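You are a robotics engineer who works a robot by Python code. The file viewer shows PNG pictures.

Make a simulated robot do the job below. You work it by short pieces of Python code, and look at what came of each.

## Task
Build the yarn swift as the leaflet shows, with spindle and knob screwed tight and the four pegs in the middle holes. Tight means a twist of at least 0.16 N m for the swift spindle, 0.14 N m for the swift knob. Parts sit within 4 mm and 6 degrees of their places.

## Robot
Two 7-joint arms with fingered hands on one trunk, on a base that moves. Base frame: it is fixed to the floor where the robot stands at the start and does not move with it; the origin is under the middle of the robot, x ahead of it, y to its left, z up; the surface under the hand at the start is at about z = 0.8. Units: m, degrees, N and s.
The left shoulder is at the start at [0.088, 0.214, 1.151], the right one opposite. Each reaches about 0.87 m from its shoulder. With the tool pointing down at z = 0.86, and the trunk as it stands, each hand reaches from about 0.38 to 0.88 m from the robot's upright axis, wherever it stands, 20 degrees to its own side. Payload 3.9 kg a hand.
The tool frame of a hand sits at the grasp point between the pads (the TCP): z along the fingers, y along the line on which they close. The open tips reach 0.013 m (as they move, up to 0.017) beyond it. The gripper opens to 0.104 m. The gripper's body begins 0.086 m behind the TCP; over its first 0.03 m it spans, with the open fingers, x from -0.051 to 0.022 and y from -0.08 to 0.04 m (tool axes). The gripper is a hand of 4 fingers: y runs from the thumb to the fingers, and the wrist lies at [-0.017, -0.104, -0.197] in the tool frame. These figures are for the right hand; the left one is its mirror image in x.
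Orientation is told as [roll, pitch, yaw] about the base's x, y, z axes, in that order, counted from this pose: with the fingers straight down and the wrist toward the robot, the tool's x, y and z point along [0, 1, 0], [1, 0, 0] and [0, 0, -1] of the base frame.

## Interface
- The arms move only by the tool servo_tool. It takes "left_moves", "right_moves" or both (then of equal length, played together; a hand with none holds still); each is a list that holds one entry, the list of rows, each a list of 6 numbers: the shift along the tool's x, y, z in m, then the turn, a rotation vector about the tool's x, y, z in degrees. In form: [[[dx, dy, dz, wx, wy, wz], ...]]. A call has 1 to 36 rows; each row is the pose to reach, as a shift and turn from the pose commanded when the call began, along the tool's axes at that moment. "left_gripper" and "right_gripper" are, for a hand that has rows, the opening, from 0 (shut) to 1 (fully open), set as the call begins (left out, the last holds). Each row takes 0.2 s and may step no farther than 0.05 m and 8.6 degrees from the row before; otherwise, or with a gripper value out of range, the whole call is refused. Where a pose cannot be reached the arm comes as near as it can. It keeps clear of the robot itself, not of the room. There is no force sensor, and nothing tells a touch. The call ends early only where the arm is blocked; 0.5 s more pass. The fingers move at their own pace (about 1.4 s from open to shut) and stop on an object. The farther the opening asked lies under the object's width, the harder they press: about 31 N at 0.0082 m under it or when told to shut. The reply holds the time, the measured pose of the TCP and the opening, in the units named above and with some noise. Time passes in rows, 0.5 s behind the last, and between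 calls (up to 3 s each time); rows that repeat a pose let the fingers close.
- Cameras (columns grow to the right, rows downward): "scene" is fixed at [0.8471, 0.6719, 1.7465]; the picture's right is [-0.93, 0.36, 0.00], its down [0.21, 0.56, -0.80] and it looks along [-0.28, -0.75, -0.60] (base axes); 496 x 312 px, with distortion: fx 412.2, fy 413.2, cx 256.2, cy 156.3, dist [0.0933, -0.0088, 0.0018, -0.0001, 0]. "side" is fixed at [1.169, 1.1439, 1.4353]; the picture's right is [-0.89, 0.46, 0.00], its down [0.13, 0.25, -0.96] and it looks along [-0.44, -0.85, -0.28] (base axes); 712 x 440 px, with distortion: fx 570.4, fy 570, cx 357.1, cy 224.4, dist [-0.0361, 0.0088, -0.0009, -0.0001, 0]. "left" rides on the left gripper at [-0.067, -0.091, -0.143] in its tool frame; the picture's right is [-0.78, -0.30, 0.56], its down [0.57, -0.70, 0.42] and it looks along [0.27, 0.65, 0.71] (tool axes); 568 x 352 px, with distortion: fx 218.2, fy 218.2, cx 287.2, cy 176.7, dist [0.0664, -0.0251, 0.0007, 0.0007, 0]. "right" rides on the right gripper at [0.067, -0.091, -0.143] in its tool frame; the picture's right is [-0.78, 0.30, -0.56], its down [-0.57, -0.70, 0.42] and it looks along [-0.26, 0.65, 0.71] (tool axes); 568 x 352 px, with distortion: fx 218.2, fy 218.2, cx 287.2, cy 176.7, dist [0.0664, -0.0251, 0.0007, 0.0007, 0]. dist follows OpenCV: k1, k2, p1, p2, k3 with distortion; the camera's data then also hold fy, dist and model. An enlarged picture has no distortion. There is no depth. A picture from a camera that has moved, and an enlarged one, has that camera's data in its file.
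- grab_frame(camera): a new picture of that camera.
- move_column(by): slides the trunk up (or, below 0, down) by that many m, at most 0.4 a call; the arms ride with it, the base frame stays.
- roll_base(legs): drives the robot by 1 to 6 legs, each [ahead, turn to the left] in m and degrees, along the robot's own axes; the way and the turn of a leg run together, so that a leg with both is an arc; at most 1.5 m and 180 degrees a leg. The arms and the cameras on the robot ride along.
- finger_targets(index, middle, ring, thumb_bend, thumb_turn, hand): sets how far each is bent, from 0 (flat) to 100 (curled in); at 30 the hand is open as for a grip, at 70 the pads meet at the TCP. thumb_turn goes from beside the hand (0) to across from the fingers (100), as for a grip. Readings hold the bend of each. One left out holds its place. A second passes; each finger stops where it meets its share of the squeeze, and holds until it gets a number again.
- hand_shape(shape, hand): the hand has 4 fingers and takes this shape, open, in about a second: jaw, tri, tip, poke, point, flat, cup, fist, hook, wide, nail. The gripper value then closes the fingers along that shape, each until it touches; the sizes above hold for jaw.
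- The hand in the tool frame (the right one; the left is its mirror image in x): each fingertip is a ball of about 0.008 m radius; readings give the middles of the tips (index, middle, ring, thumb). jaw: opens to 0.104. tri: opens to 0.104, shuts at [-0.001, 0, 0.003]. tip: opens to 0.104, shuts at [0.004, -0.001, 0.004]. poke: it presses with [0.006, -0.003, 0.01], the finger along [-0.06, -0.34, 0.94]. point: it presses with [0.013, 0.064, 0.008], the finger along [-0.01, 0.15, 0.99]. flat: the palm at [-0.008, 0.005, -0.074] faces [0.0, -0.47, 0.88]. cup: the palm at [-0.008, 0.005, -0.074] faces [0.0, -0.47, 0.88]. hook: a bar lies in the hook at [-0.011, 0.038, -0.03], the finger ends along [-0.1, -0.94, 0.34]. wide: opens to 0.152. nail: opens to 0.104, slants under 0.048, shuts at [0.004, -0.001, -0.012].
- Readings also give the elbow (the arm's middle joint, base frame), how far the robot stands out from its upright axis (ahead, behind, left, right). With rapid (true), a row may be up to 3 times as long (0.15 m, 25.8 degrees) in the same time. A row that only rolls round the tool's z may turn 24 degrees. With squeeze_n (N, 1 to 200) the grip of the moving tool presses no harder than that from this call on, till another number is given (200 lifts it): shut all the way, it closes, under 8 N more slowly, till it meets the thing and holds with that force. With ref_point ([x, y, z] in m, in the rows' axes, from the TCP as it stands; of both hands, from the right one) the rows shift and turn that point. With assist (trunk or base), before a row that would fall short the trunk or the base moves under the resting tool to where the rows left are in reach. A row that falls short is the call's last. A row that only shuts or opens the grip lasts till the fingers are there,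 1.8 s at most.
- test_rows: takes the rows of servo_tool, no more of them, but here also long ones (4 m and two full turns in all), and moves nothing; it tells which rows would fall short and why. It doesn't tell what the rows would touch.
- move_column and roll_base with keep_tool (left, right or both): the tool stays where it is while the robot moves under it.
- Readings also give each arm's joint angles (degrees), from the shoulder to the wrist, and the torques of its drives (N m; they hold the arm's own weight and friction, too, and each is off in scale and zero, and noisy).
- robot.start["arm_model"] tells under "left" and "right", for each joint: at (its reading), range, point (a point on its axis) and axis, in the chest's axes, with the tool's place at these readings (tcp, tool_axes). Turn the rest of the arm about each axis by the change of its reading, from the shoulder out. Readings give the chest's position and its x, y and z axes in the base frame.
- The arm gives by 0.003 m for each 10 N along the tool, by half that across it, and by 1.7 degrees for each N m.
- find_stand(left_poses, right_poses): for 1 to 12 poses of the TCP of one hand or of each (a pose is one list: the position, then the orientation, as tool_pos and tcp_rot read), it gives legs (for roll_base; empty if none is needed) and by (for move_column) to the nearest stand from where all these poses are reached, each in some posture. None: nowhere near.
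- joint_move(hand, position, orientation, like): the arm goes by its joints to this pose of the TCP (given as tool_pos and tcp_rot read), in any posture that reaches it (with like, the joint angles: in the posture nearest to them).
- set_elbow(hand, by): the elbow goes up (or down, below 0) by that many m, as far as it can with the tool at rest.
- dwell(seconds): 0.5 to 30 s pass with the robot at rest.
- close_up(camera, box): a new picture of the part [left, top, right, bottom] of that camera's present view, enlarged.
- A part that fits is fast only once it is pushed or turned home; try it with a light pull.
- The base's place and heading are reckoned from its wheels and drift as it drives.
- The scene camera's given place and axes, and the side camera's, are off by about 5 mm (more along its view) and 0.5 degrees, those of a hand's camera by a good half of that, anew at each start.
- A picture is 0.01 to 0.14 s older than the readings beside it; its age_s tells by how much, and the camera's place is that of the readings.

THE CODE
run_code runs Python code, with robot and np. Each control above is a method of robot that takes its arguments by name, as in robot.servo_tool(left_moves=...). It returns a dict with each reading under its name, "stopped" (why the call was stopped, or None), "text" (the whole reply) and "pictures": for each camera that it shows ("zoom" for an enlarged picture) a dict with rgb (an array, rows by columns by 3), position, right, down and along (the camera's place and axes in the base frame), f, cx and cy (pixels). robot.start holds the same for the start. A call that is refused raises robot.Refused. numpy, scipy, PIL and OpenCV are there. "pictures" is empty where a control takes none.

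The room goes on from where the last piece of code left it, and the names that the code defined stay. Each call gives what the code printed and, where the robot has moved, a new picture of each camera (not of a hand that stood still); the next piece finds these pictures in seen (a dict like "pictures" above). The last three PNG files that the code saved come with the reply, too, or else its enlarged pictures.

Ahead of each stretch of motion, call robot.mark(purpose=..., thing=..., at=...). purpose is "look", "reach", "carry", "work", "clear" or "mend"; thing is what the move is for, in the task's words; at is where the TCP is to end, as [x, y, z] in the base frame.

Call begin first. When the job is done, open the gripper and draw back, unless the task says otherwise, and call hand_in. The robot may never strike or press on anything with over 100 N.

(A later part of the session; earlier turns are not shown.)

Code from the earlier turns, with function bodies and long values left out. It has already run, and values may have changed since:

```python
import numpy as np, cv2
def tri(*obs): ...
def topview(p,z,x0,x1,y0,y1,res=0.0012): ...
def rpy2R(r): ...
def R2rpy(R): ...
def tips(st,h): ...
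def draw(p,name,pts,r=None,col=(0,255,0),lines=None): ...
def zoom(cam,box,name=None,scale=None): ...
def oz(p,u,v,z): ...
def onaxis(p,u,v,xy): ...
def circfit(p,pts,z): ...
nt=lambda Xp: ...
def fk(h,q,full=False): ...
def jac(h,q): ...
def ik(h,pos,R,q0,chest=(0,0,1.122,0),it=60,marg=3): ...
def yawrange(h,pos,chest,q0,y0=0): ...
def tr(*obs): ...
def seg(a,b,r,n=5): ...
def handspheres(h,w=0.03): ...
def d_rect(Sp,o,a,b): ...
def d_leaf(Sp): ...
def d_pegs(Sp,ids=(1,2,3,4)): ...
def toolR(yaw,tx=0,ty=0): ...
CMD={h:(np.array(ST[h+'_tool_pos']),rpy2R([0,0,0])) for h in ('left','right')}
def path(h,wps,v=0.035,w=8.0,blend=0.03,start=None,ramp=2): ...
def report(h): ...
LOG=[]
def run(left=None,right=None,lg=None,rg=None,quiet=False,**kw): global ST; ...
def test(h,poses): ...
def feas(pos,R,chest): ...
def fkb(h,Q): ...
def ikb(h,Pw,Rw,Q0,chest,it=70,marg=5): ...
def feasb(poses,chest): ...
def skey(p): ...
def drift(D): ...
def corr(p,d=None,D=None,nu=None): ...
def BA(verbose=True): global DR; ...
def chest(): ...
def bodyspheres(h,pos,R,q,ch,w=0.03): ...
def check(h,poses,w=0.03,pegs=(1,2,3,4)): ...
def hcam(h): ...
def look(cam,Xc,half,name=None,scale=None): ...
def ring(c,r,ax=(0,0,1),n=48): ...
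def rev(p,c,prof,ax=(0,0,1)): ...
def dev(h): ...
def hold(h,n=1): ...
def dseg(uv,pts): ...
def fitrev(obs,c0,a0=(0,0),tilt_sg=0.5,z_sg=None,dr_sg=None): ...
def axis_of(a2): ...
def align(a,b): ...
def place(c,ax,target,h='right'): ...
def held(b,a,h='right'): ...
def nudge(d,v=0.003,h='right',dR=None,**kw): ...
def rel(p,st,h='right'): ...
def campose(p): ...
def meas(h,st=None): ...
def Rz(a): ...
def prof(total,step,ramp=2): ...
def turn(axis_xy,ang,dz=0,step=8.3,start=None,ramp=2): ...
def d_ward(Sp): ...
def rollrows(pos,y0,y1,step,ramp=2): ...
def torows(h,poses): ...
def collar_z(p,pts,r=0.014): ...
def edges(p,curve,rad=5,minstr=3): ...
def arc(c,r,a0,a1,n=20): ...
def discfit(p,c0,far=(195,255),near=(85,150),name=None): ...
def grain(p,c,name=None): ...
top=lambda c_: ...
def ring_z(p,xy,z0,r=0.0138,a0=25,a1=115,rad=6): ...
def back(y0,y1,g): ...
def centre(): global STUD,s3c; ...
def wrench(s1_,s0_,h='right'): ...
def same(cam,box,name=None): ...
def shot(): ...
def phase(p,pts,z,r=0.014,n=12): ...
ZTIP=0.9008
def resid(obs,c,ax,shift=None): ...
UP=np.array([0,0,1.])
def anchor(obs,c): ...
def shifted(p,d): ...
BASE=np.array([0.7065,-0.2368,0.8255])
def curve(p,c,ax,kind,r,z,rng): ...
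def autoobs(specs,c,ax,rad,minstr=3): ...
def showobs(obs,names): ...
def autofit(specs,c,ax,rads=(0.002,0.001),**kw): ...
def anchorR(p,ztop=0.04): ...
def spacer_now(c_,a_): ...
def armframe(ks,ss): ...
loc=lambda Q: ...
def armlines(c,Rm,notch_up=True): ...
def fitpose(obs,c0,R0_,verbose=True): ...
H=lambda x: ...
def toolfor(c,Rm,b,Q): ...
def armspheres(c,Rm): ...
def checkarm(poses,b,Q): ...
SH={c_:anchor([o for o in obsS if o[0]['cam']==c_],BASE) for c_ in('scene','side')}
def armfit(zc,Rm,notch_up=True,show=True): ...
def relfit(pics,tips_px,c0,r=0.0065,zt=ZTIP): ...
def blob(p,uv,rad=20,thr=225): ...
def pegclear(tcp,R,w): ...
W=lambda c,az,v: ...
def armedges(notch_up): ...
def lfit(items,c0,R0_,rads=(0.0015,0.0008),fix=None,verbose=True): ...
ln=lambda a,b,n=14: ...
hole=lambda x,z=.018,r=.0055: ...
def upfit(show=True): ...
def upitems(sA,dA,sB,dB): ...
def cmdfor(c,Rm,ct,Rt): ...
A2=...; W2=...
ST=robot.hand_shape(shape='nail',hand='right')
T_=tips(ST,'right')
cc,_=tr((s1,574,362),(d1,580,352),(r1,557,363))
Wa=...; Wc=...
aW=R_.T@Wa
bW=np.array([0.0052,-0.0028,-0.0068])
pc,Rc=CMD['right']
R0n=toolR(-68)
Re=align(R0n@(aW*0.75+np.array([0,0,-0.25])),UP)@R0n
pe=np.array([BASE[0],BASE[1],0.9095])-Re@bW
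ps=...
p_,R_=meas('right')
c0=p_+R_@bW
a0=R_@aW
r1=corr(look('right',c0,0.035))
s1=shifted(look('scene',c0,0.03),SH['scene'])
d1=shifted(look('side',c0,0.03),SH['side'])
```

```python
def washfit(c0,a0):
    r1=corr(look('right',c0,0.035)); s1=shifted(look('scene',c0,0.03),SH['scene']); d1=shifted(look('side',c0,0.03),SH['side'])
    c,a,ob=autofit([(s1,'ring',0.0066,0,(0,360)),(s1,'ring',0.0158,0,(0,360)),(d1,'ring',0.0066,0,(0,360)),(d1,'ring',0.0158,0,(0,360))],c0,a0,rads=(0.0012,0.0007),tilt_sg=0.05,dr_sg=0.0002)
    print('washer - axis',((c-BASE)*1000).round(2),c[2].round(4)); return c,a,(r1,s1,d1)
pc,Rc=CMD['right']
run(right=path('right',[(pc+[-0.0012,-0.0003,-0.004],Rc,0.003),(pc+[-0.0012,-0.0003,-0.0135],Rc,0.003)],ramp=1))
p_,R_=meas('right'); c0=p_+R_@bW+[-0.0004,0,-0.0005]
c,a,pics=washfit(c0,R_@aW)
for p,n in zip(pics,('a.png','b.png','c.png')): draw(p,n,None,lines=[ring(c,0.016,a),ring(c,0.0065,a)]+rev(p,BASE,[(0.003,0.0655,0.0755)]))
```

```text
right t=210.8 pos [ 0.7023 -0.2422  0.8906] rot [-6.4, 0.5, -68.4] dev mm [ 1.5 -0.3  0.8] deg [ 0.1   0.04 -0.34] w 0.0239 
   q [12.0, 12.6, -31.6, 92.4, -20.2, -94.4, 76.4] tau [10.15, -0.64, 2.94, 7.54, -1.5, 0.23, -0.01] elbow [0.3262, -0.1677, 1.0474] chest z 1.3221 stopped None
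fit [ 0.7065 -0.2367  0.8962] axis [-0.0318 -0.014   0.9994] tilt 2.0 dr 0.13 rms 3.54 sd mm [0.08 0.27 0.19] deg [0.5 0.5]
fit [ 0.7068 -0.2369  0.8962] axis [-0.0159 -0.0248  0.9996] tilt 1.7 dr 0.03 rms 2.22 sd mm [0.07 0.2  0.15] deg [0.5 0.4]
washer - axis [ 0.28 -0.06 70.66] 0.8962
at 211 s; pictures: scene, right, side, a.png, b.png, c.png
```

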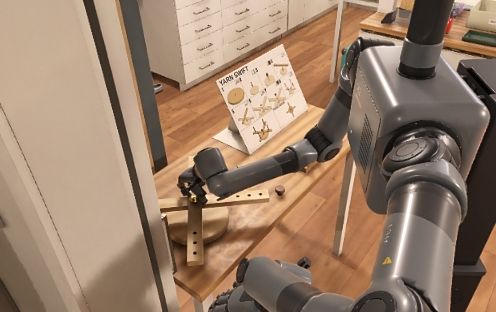

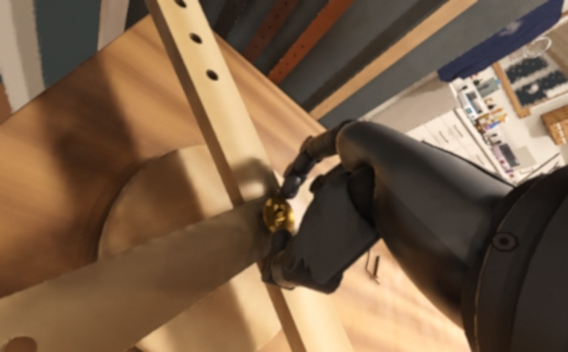

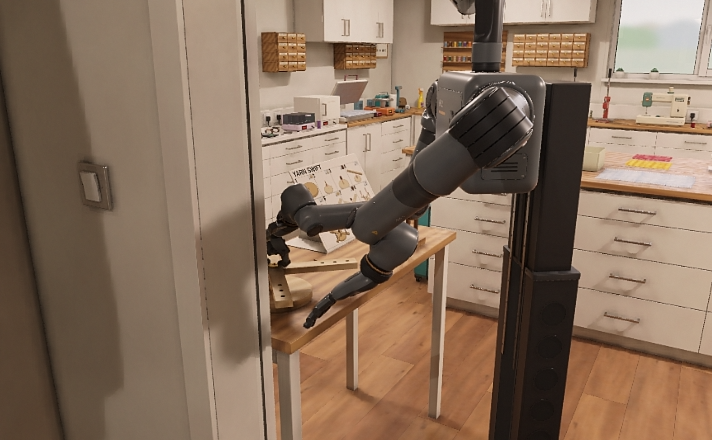

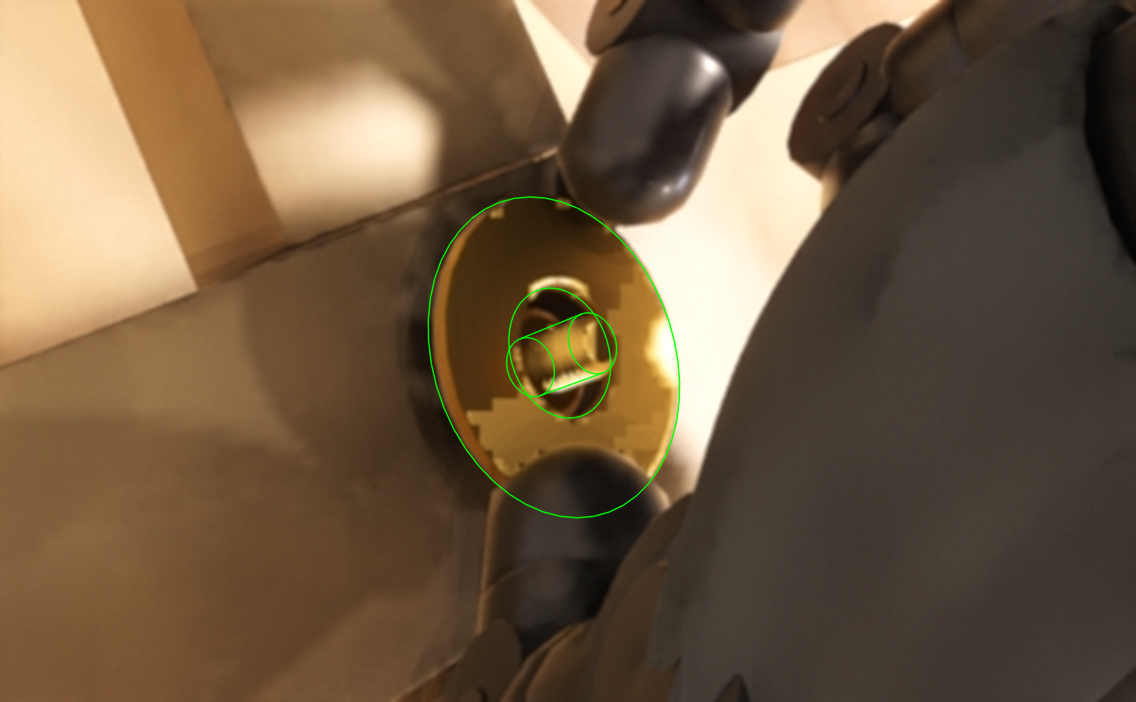

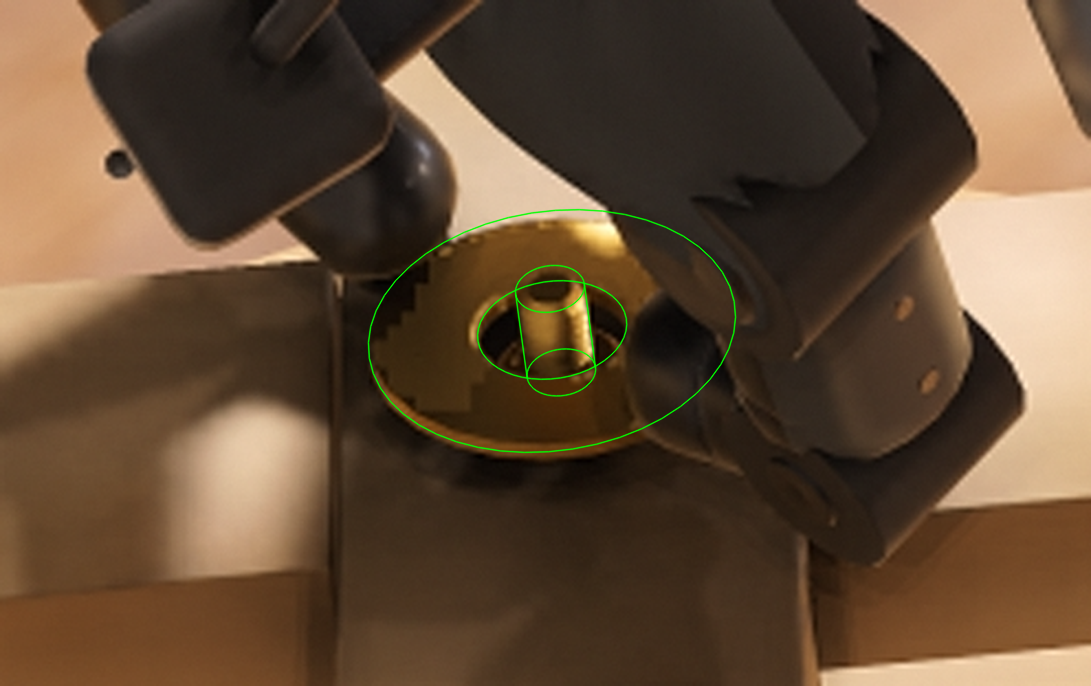

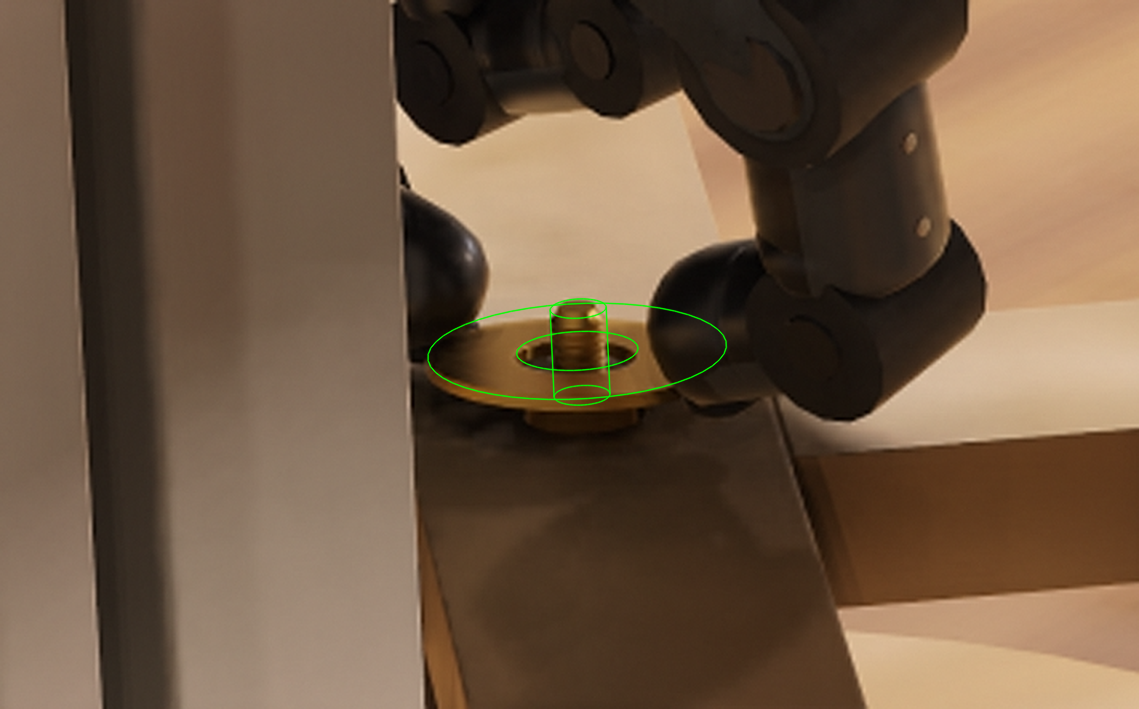

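```python
pc,Rc=CMD['right']
run(right=[(pc+[-0.0002,0,-0.001],Rc),(pc+[-0.0003,0,-0.0016],Rc)],quiet=True)
robot.mark(purpose='clear',thing='washer',at=[float(x) for x in pc+[0,0,0.025]])
run(right=hold('right'),rg=0.42)
c0=np.array([BASE[0],BASE[1],0.8914])
r1=corr(look('right',c0,0.035)); s1=shifted(look('scene',c0,0.03),SH['scene']); d1=shifted(look('side',c0,0.03),SH['side'])
for p,n in((r1,'a.png'),(s1,'b.png'),(d1,'c.png')): draw(p,n,None,lines=[ring(c0,0.016)])
```

```text
right t=212.9 pos [ 0.7013 -0.2422  0.8881] rot [-6.2, 0.4, -68.3] dev mm [ 0.7 -0.4 -0.1] deg [ 0.09 -0.09 -0.26] w 0.0432 
   q [11.8, 12.7, -31.6, 92.4, -20.2, -94.2, 76.5] tau [10.5, -0.84, 3.21, 7.58, -1.44, 0.21, 0.03] elbow [0.3245, -0.1676, 1.048] chest z 1.3221 stopped None
at 213 s; pictures: scene, right, side, a.png, b.png, c.png
```

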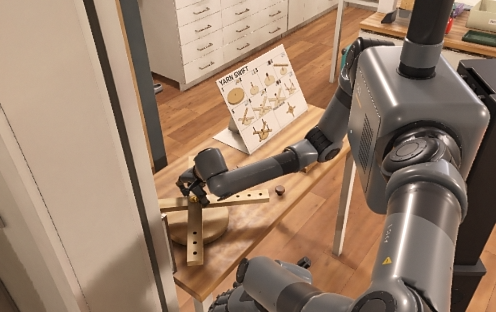

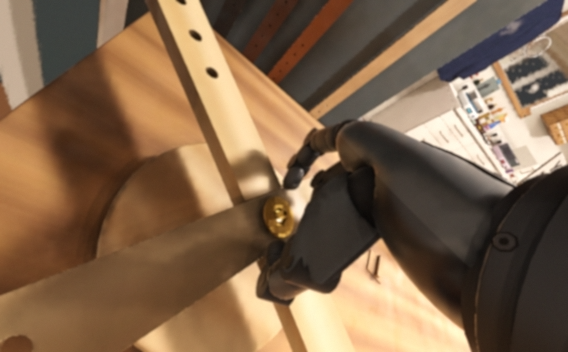

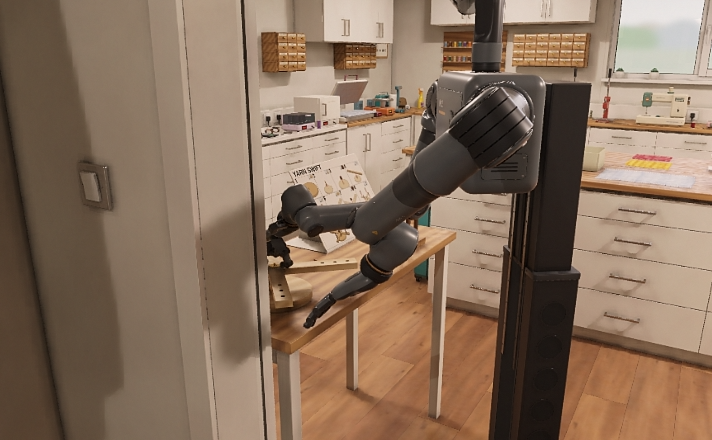

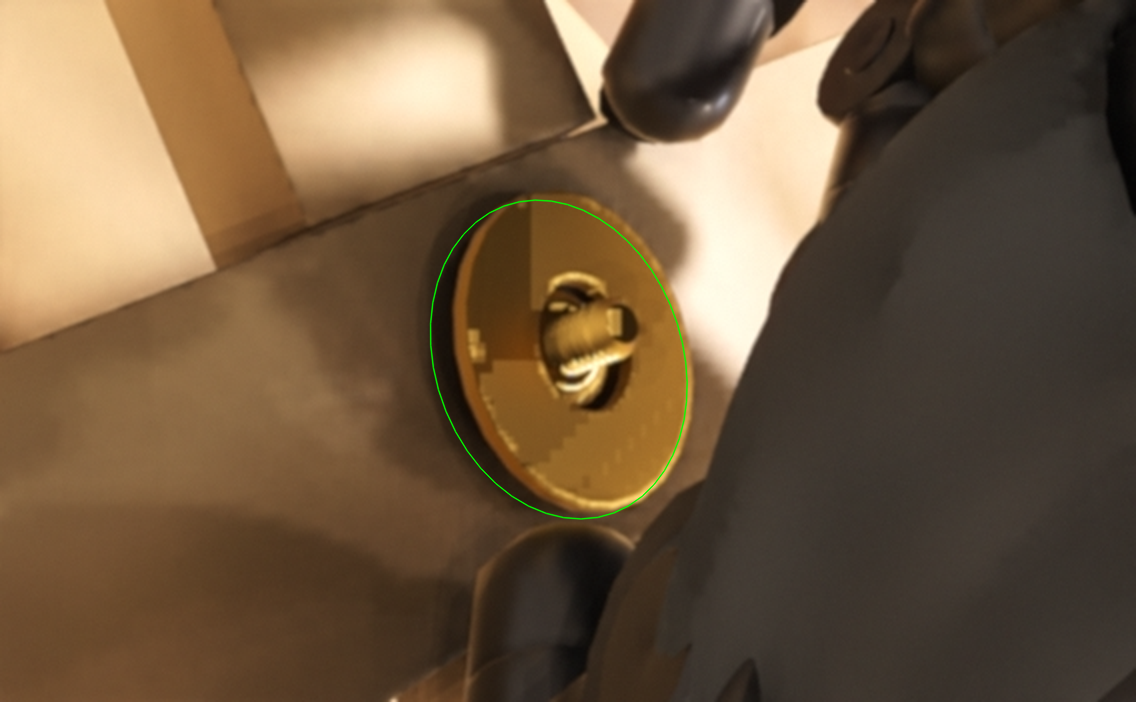

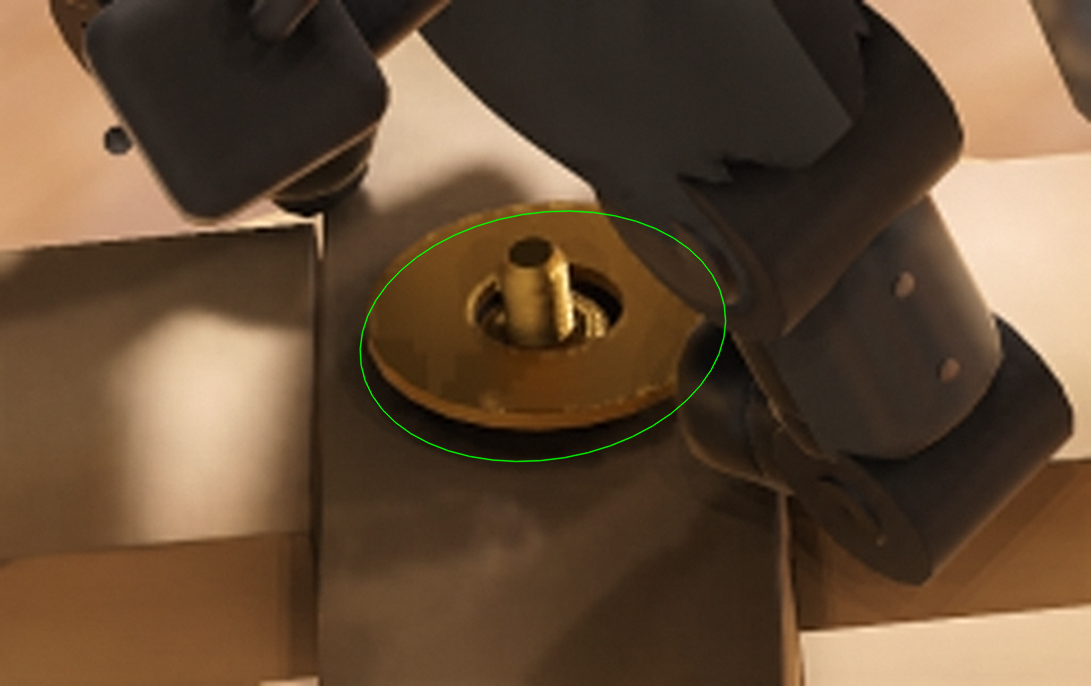

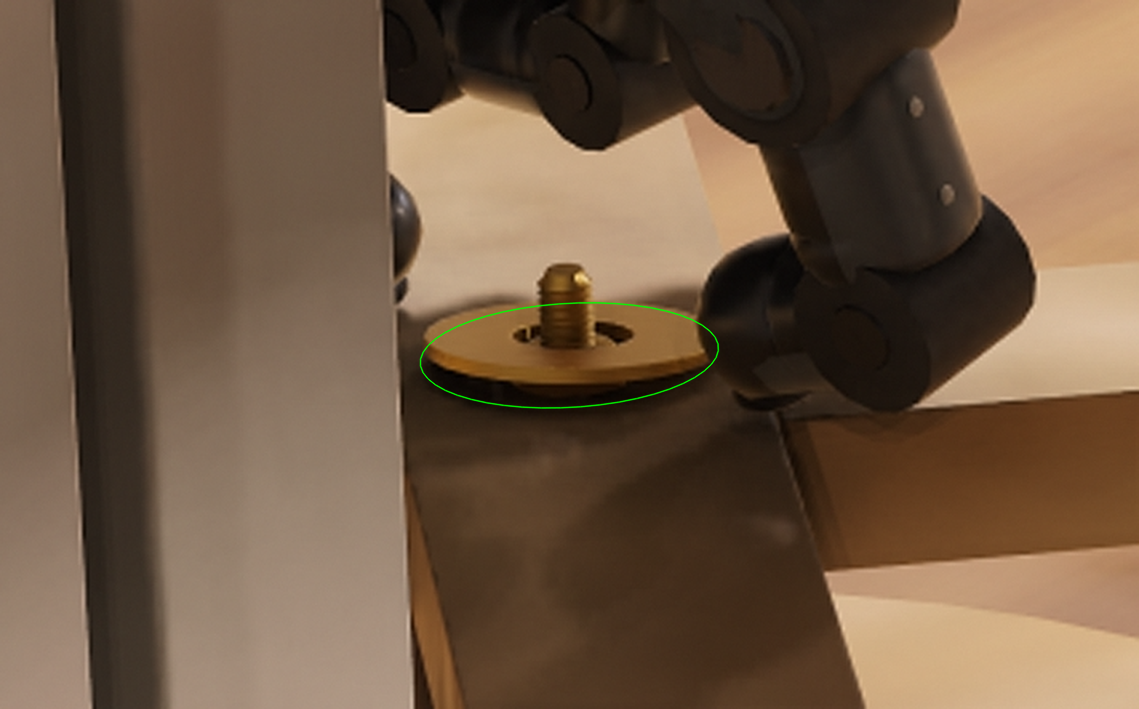

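```python
s1=shifted(look('scene',c0,0.018),SH['scene']); d1=shifted(look('side',c0,0.018),SH['side']); r1=corr(look('right',c0,0.025))
a0=np.array([-0.05,-0.12,1]); a0/=np.linalg.norm(a0)
c,a,ob=autofit([(s1,'ring',0.0066,0,(0,360)),(s1,'ring',0.0158,0,(0,360)),(d1,'ring',0.0066,0,(0,360)),(d1,'ring',0.0158,0,(0,360))],np.array([BASE[0]-0.0003,BASE[1]-0.001,0.8932]),a0,rads=(0.0008,0.0005),tilt_sg=0.05,dr_sg=0.0002)
print(((c-BASE)*1000).round(2))
for p,n in zip((r1,s1,d1),('a.png','b.png','c.png')): draw(p,n,None,lines=[ring(c,0.016,a),ring(c,0.0066,a)]+rev(p,BASE,[(0.003,0.066,0.0753)]))
```

```text
fit [ 0.7057 -0.2381  0.8931] axis [-0.0691 -0.1013  0.9924] tilt 7.0 dr -0.03 rms 1.92 sd mm [0.06 0.13 0.08] deg [0.3 0.2]
fit [ 0.7055 -0.2381  0.8931] axis [-0.0829 -0.0937  0.9921] tilt 7.2 dr -0.09 rms 0.78 sd mm [0.05 0.11 0.07] deg [0.3 0.2]
[-1.01 -1.33 67.61]
at 213 s; pictures: a.png, b.png, c.png
```

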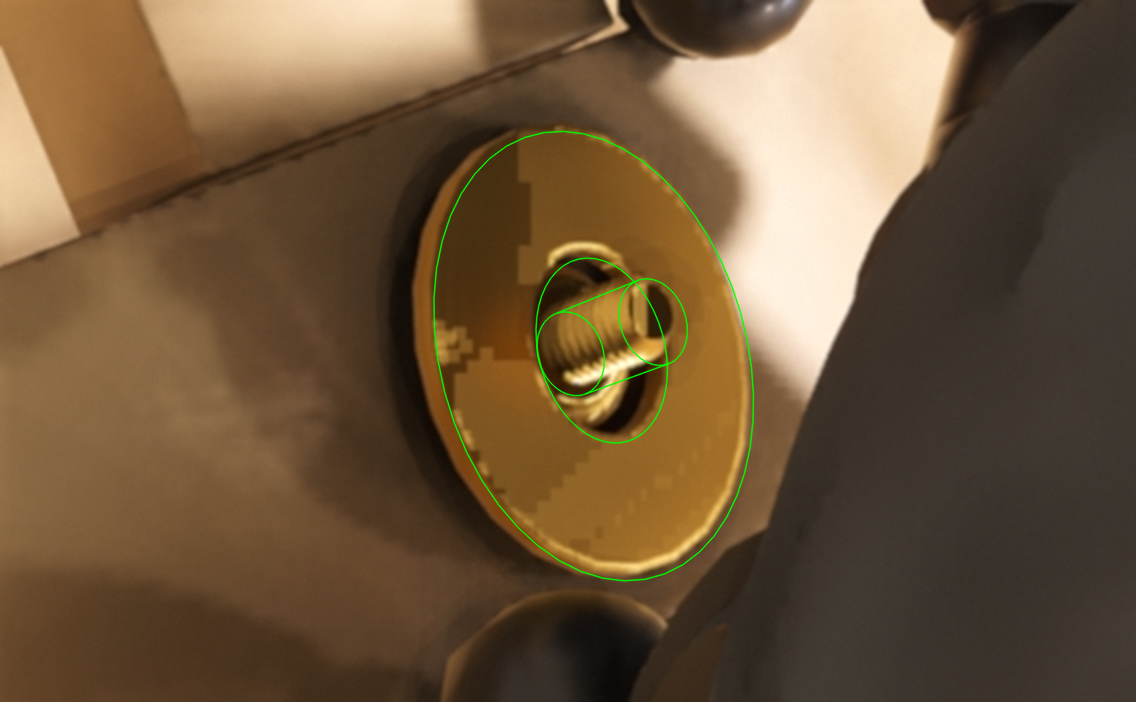

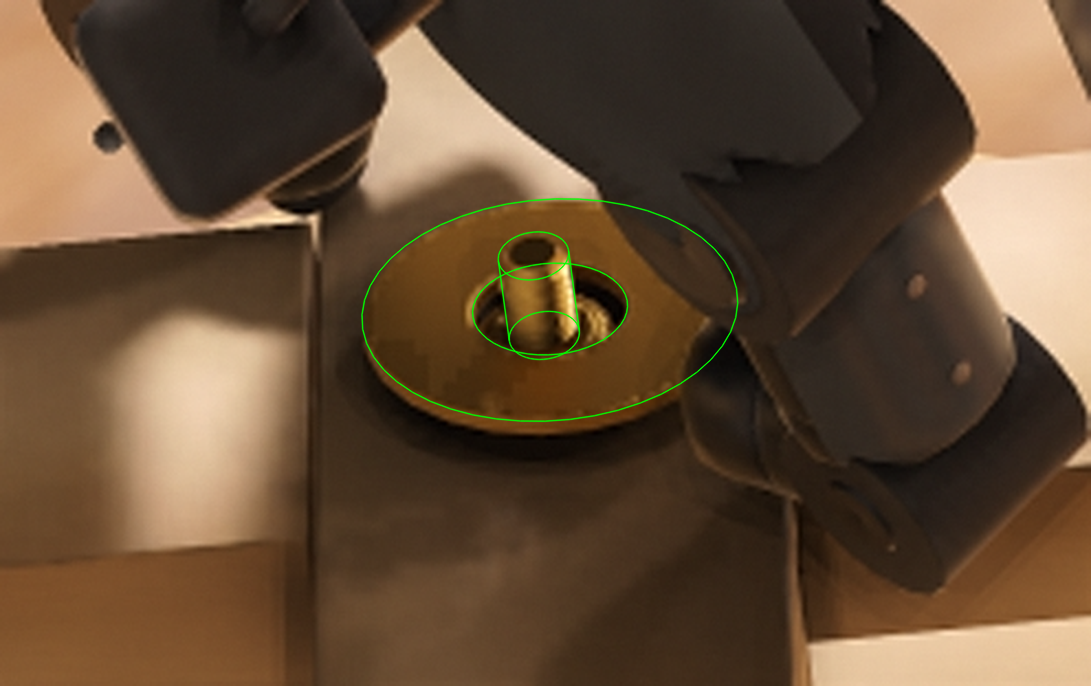

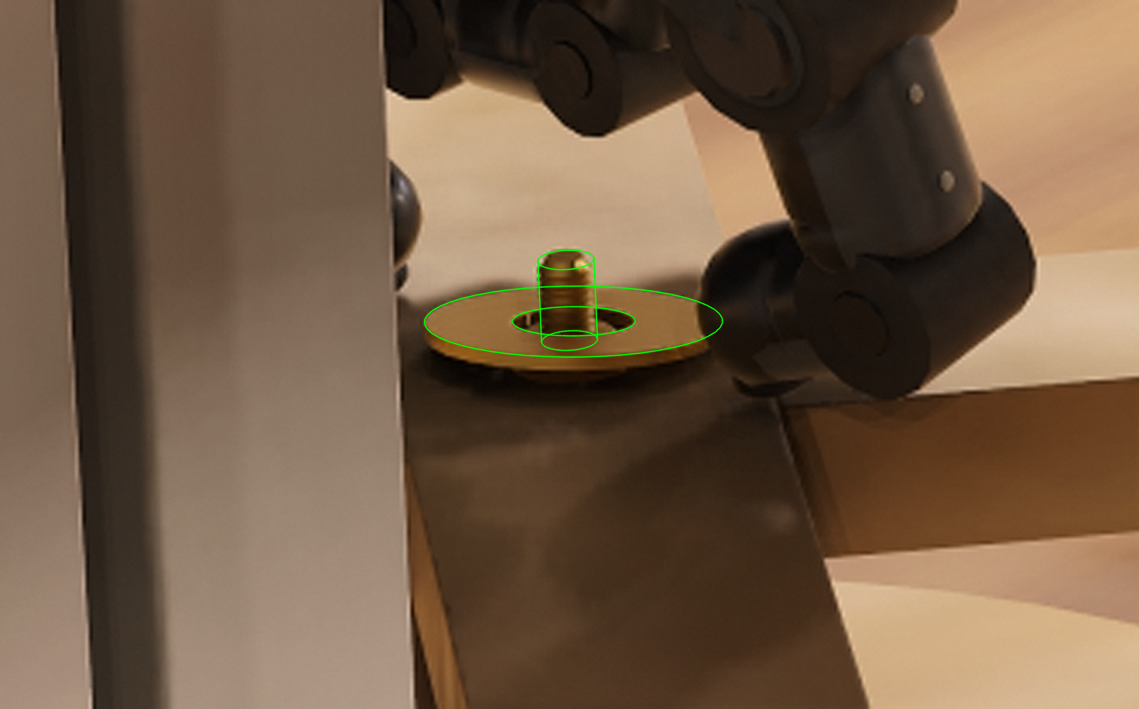

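```python
az=lambda a_:np.array([np.cos(np.radians(a_)),np.sin(np.radians(a_)),0])
Rn=toolR(-114,2); nl=np.array([0.0097,0.0208,-0.002])
e0=np.array([c[0],c[1],0.8899])+az(240)*0.016-az(52)*0.003; e1=e0+az(52)*0.0056
pc,Rc=CMD['right']; pa=e0-Rn@nl; pb=e1-Rn@nl; print(pc,pa,pb)
ps=path('right',[(pc+[0,0,0.004],Rz(-6)@Rc,0.004),(pa+[0,0,0.004],Rn,0.006),(pa,Rn,0.002),(pb,Rn,0.0015)],w=8,ramp=1)
check('right',ps); print(len(ps))
robot.mark(purpose='mend',thing='washer',at=[float(x) for x in pb])
run(right=ps)
print(((tips(ST,'right')-BASE)*1000).round(1))
s1=shifted(look('scene',c0,0.03),SH['scene']); d1=shifted(look('side',c0,0.03),SH['side']); r1=corr(look('right',c0,0.03))
for p,n in zip((r1,s1,d1),('a.png','b.png','c.png')): draw(p,n,None,lines=[ring(c0,0.016)])
```

```text
[ 0.7005 -0.2419  0.8882] [ 0.6953 -0.2313  0.8886] [ 0.6987 -0.2269  0.8886]
rows 13 min clearance leaflet/pegs/wardrobe [0.323 0.174 0.103] at rows [ 3  0 12] ik err 0.0001 q end [  17.  -12.  -10.   75.  -42. -105.  105.]
13
right t=216.0 pos [ 0.7007 -0.2269  0.8888] rot [0.0, 2.1, -114.2] dev mm [2.  0.1 0.2] deg [ 0.06 -0.06 -0.21] w 0.0432 
   q [19.2, -0.5, -23.5, 78.2, -24.0, -111.5, 114.0] tau [11.13, -2.15, 1.5, 7.85, -1.41, -0.22, -0.01] elbow [0.38, -0.118, 1.0564] chest z 1.3223 stopped None
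[[ -8.2 -20.4  74.8]
 [-15.9  14.6 109.2]
 [-31.8  26.8 118.1]
 [  6.2  38.1  78.2]]
at 216 s; pictures: scene, right, side, a.png, b.png, c.png
```

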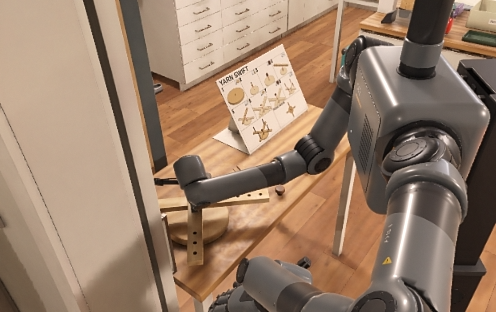

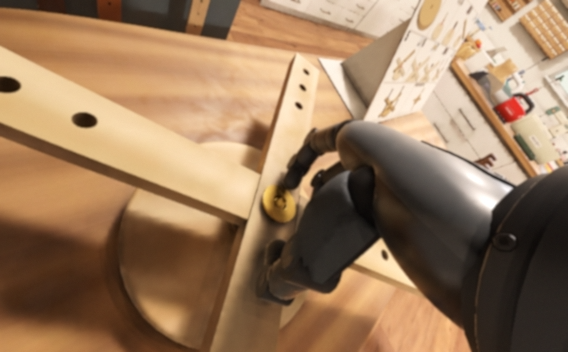

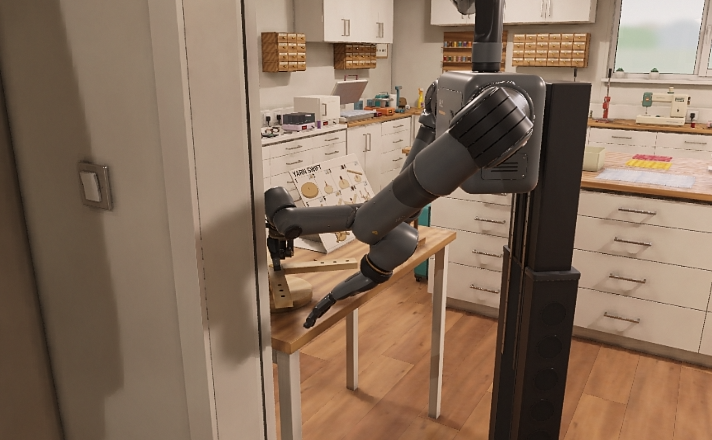

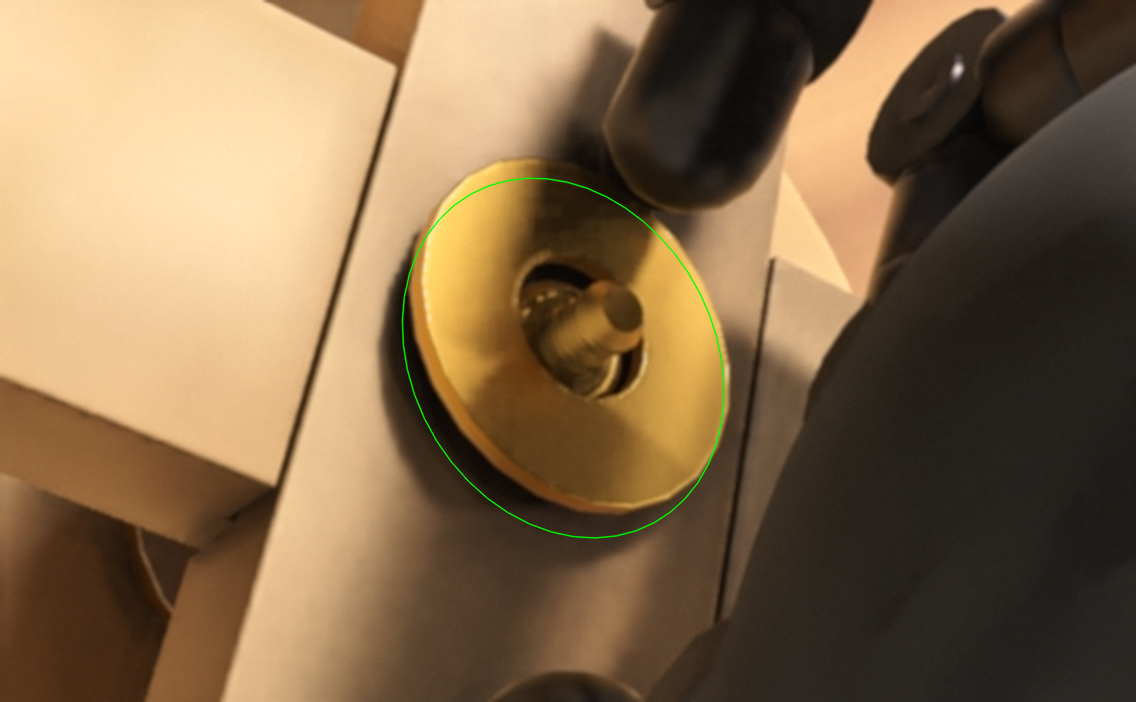

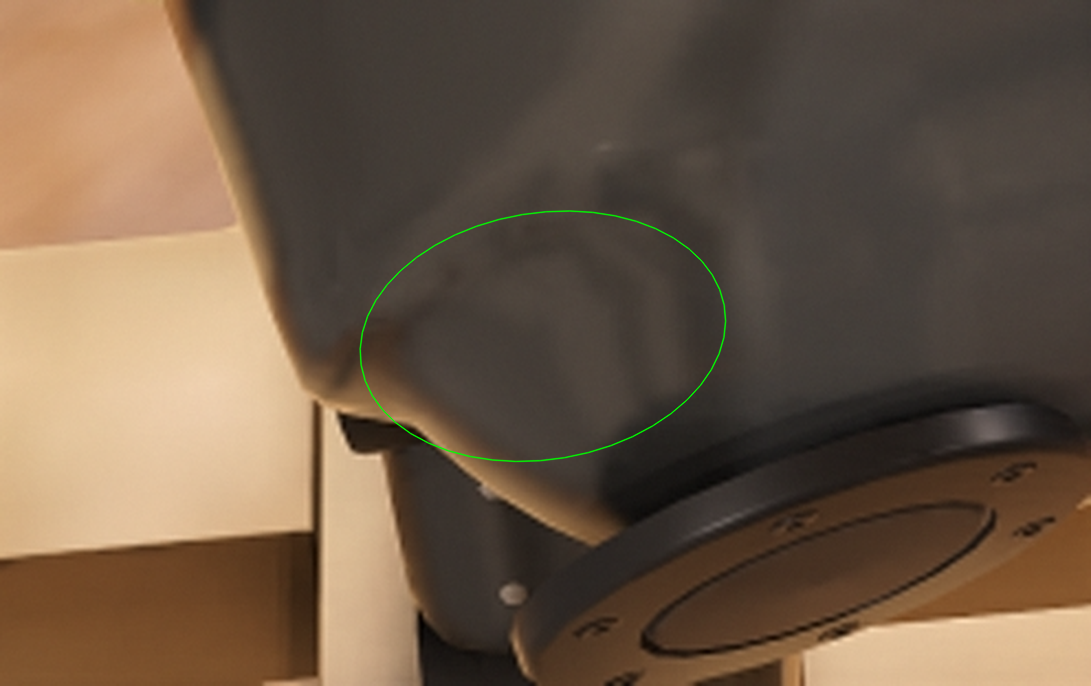

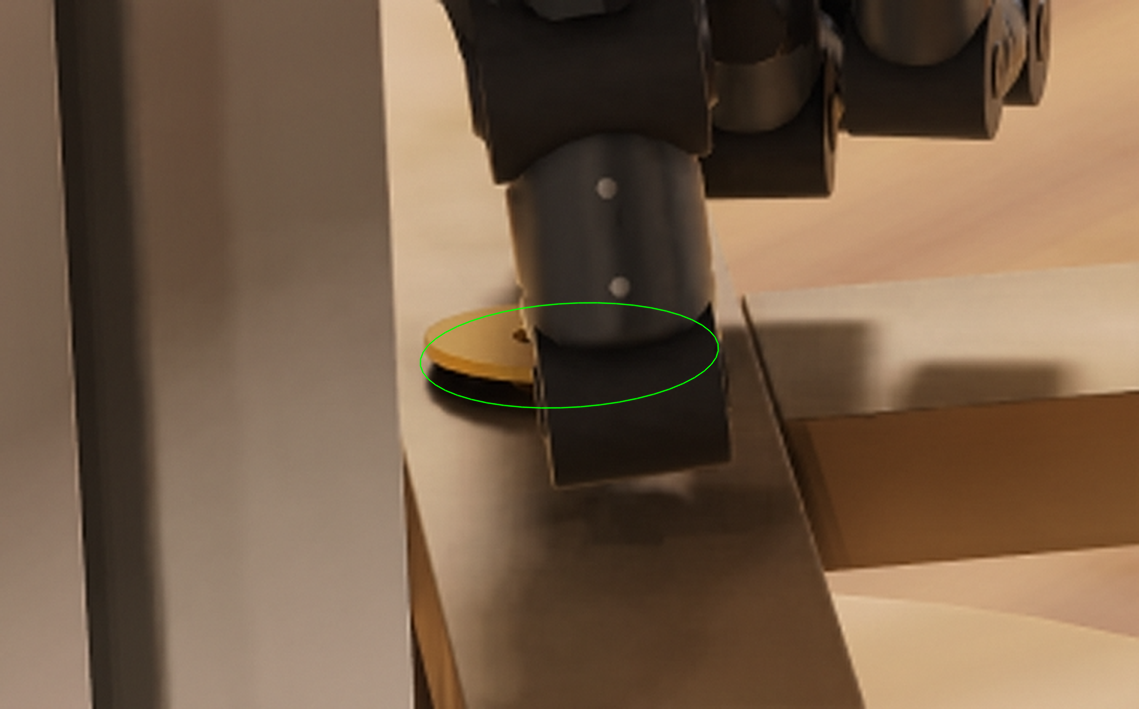

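```python
T_=tips(ST,'right'); r2=corr(look('right',np.array([BASE[0]-0.006,BASE[1]-0.015,0.893]),0.016))
q=dict(r2); q['rgb']=(255*(r2['rgb']/255.)**0.5).astype('uint8'); draw(q,'a.png',None)
cw,aw,ob=autofit([(r1,'ring',0.0066,0,(0,360)),(r1,'ring',0.0158,0,(0,360))],c,a,rads=(0.0012,0.0006),tilt_sg=0.05,dr_sg=0.0001,z_sg=0.0001)
print(((cw-BASE)*1000).round(2), onaxis(r1,623,306,BASE), oz(r1,623,306,ZTIP))
draw(r1,'b.png',[T_[0]],0.0075,lines=[ring(cw,0.016,aw),ring(cw,0.0066,aw)]+rev(r1,BASE,[(0.003,0.066,0.0753)]))
```

```text
fit [ 0.7062 -0.2385  0.8931] axis [-0.0597 -0.0801  0.995 ] tilt 5.7 dr -0.06 rms 2.14 sd mm [0.09 0.09 0.1 ] deg [0.6 0.8]
fit [ 0.7063 -0.2386  0.8931] axis [-0.0576 -0.1072  0.9926] tilt 7.0 dr 0.03 rms 1.14 sd mm [0.09 0.09 0.1 ] deg [0.6 0.7]
[-0.24 -1.77 67.64] (0.9009, -0.001) [ 0.707  -0.2376  0.9008]
at 216 s; pictures: a.png, b.png
```

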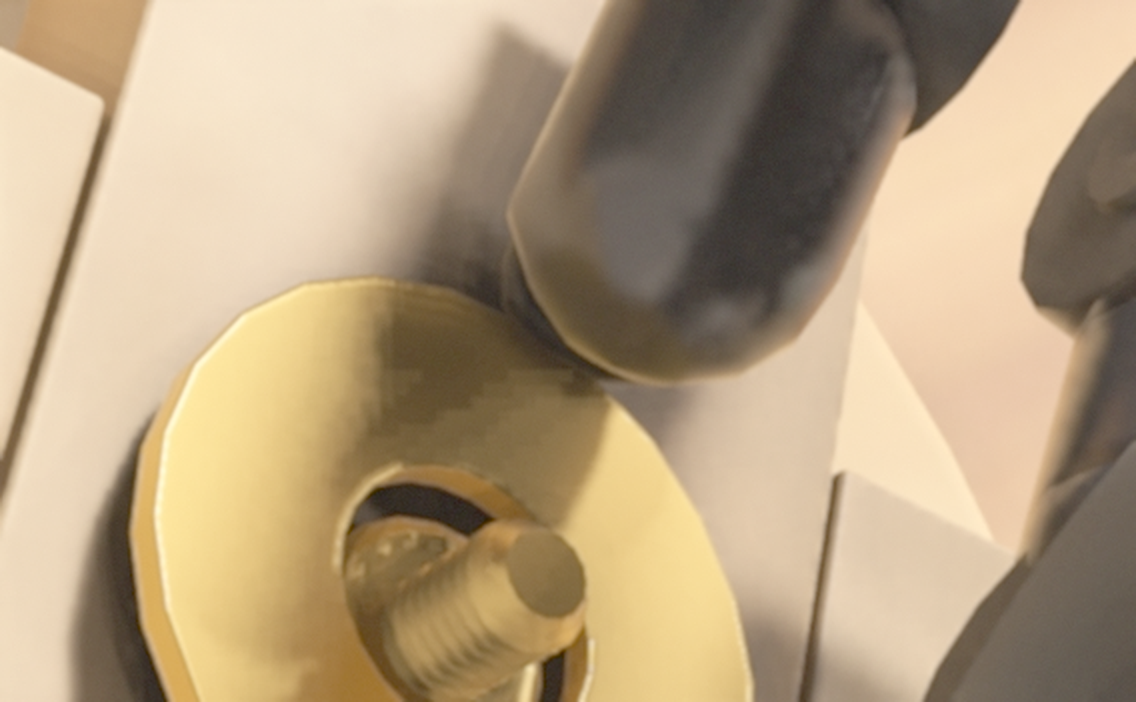

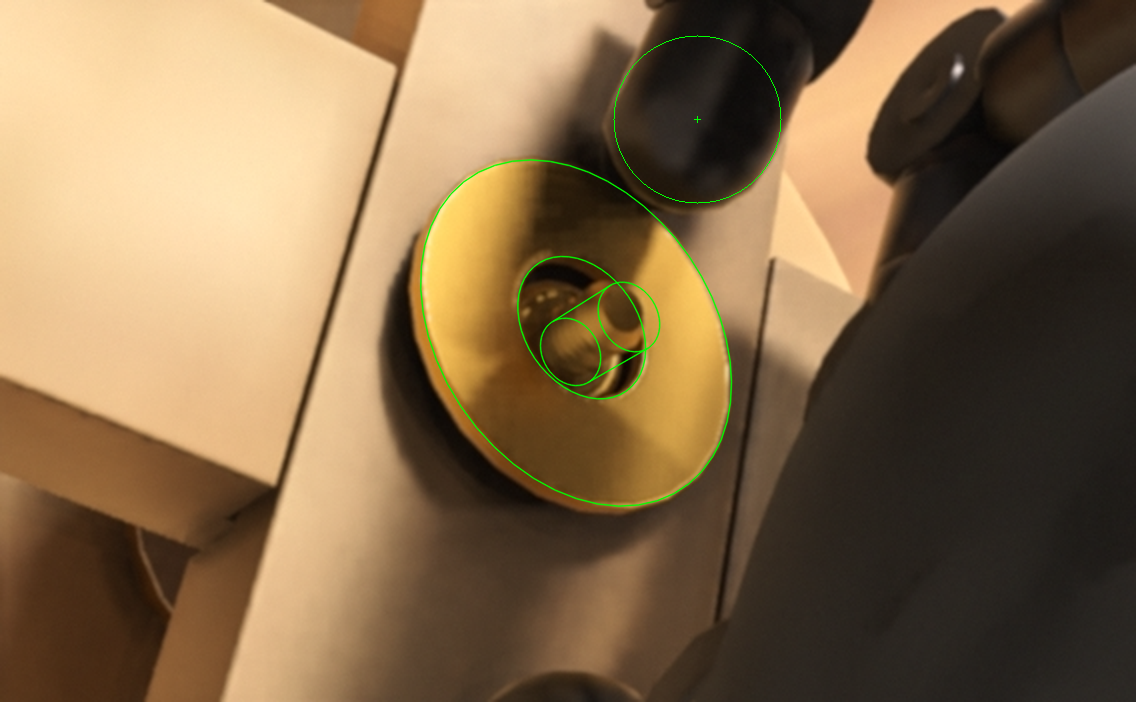

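```python
pc,Rc=CMD['right']
run(right=path('right',[(pc+az(50)*0.0021+[0,0,-0.0003],Rc,0.0008)],ramp=1))
print(((tips(ST,'right')-BASE)*1000).round(1),wrench(LOG[-1],LOG[-2]))
d1=shifted(look('side',c0,0.03),SH['side']); r1=corr(look('right',c0,0.025))
for p,n in zip((r1,d1),('a.png','c.png')): draw(p,n,None,lines=[ring(c0,0.016)])
```

```text
right t=216.9 pos [ 0.7007 -0.2259  0.889 ] rot [0.0, 2.1, -114.2] dev mm [ 0.6 -0.6  0.7] deg [ 0.06 -0.07 -0.2 ] w 0.0436 
   q [19.2, -0.5, -23.6, 78.2, -24.0, -111.5, 114.1] tau [12.1, -2.38, 1.11, 7.26, -1.34, -0.11, 0.06] elbow [0.3826, -0.119, 1.0554] chest z 1.3223 stopped None
[[ -8.4 -18.9  74.8]
 [-16.1  16.1 109.2]
 [-32.   28.3 118.1]
 [  6.   39.6  78.2]] (array([ 1.1,  0.4, -0.1]), array([-0.02,  0.08, -0.1 ]), array([0.8, 0.1]))
at 217 s; pictures: scene, side, a.png, c.png
```

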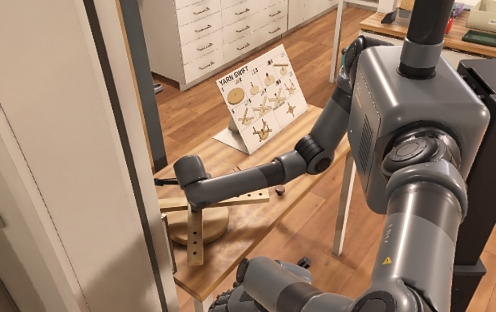

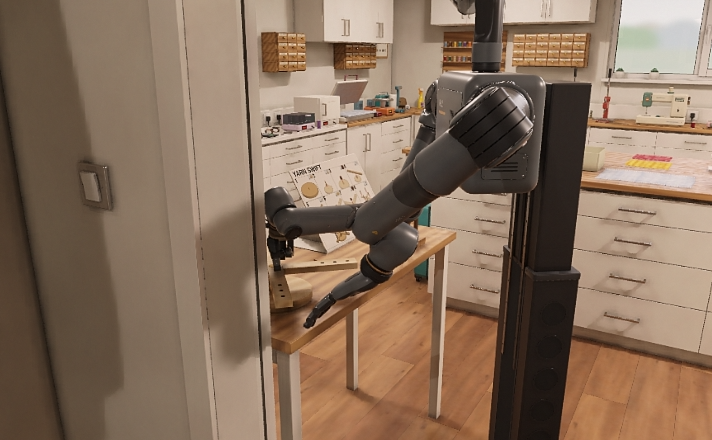

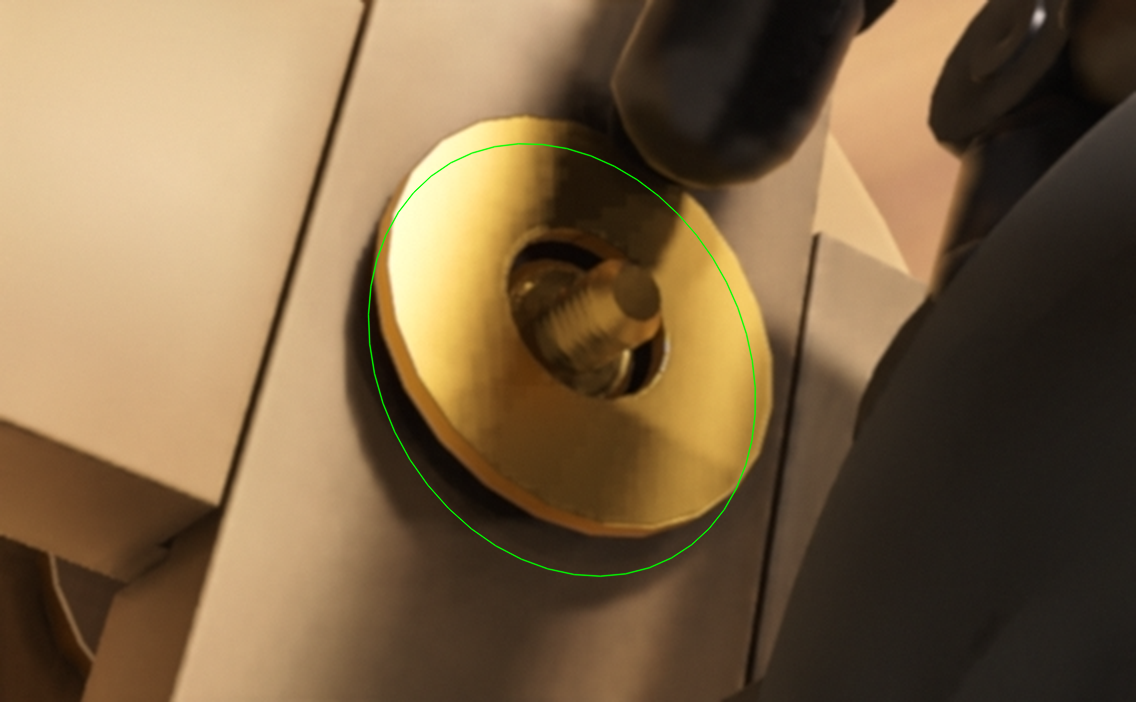

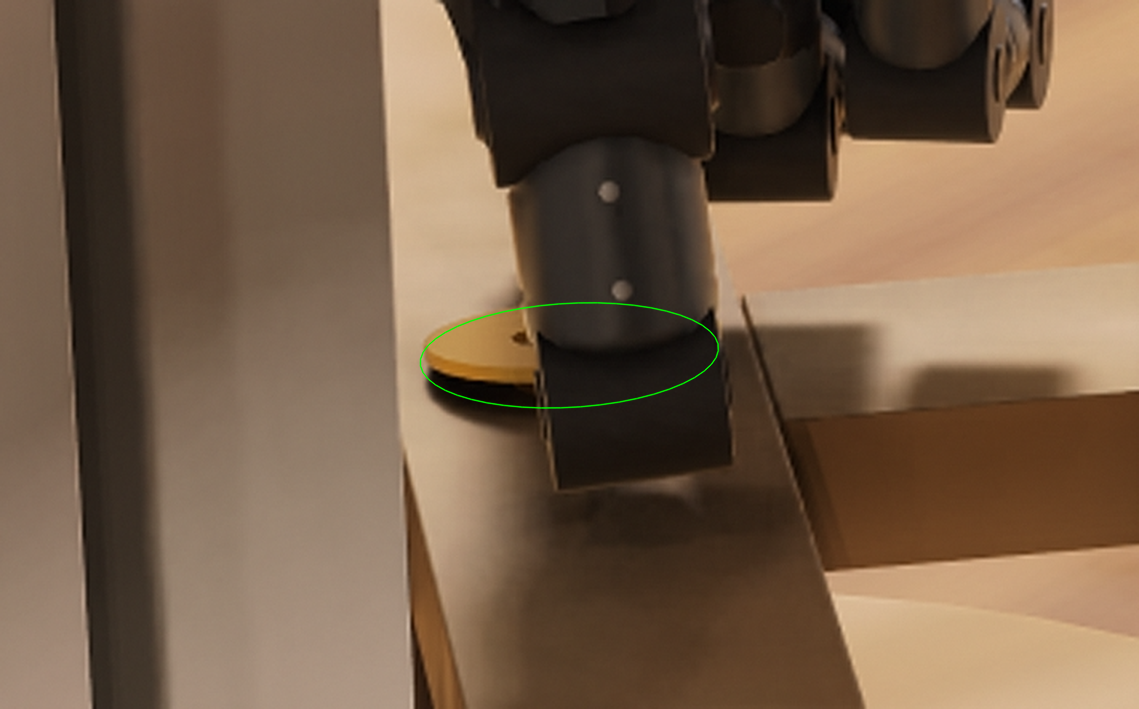

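```python
cw,aw,ob=autofit([(r1,'ring',0.0066,0,(0,360)),(r1,'ring',0.0158,0,(0,360))],c,a,rads=(0.0012,0.0006),tilt_sg=0.05,dr_sg=0.0001,z_sg=0.0001)
print('rel tip',((cw-np.array(oz(r1,637,290,ZTIP)))*1000).round(2))
pc,Rc=CMD['right']
run(right=path('right',[(pc+[0.0018,0.0009,0],Rc,0.0008)],ramp=1))
print(((tips(ST,'right')-BASE)*1000).round(1),wrench(LOG[-1],LOG[-2]))
d1=shifted(look('side',c0,0.03),SH['side']); r1=corr(look('right',c0,0.025))
for p,n in zip((r1,d1),('a.png','c.png')): draw(p,n,None,lines=[ring(c0,0.016)])
```

```text
fit [ 0.7058 -0.2389  0.8931] axis [-0.0269 -0.091   0.9955] tilt 5.4 dr -0.03 rms 2.26 sd mm [0.1 0.1 0.1] deg [0.6 0.8]
fit [ 0.7059 -0.2392  0.8932] axis [-0.013  -0.11    0.9938] tilt 6.4 dr 0.03 rms 1.68 sd mm [0.09 0.08 0.1 ] deg [0.5 0.6]
rel tip [-0.84 -1.   -7.64]
right t=217.9 pos [ 0.703  -0.2256  0.8886] rot [0.1, 2.1, -114.2] dev mm [ 1.2 -1.2  0.3] deg [ 0.06 -0.13 -0.2 ] w 0.0436 
   q [19.7, -0.7, -23.5, 77.5, -23.9, -111.4, 114.2] tau [11.9, -2.22, 1.31, 6.79, -1.29, -0.06, 0.01] elbow [0.3848, -0.119, 1.0588] chest z 1.3223 stopped None
[[ -4.5 -18.   74.6]
 [-12.2  17.  109. ]
 [-28.   29.3 117.9]
 [ 10.   40.5  78. ]] (array([ 0.1, -0.5, -0.9]), array([0.  , 0.02, 0.05]), array([0.8, 0.1]))
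at 218 s; pictures: scene, side, a.png, c.png
```

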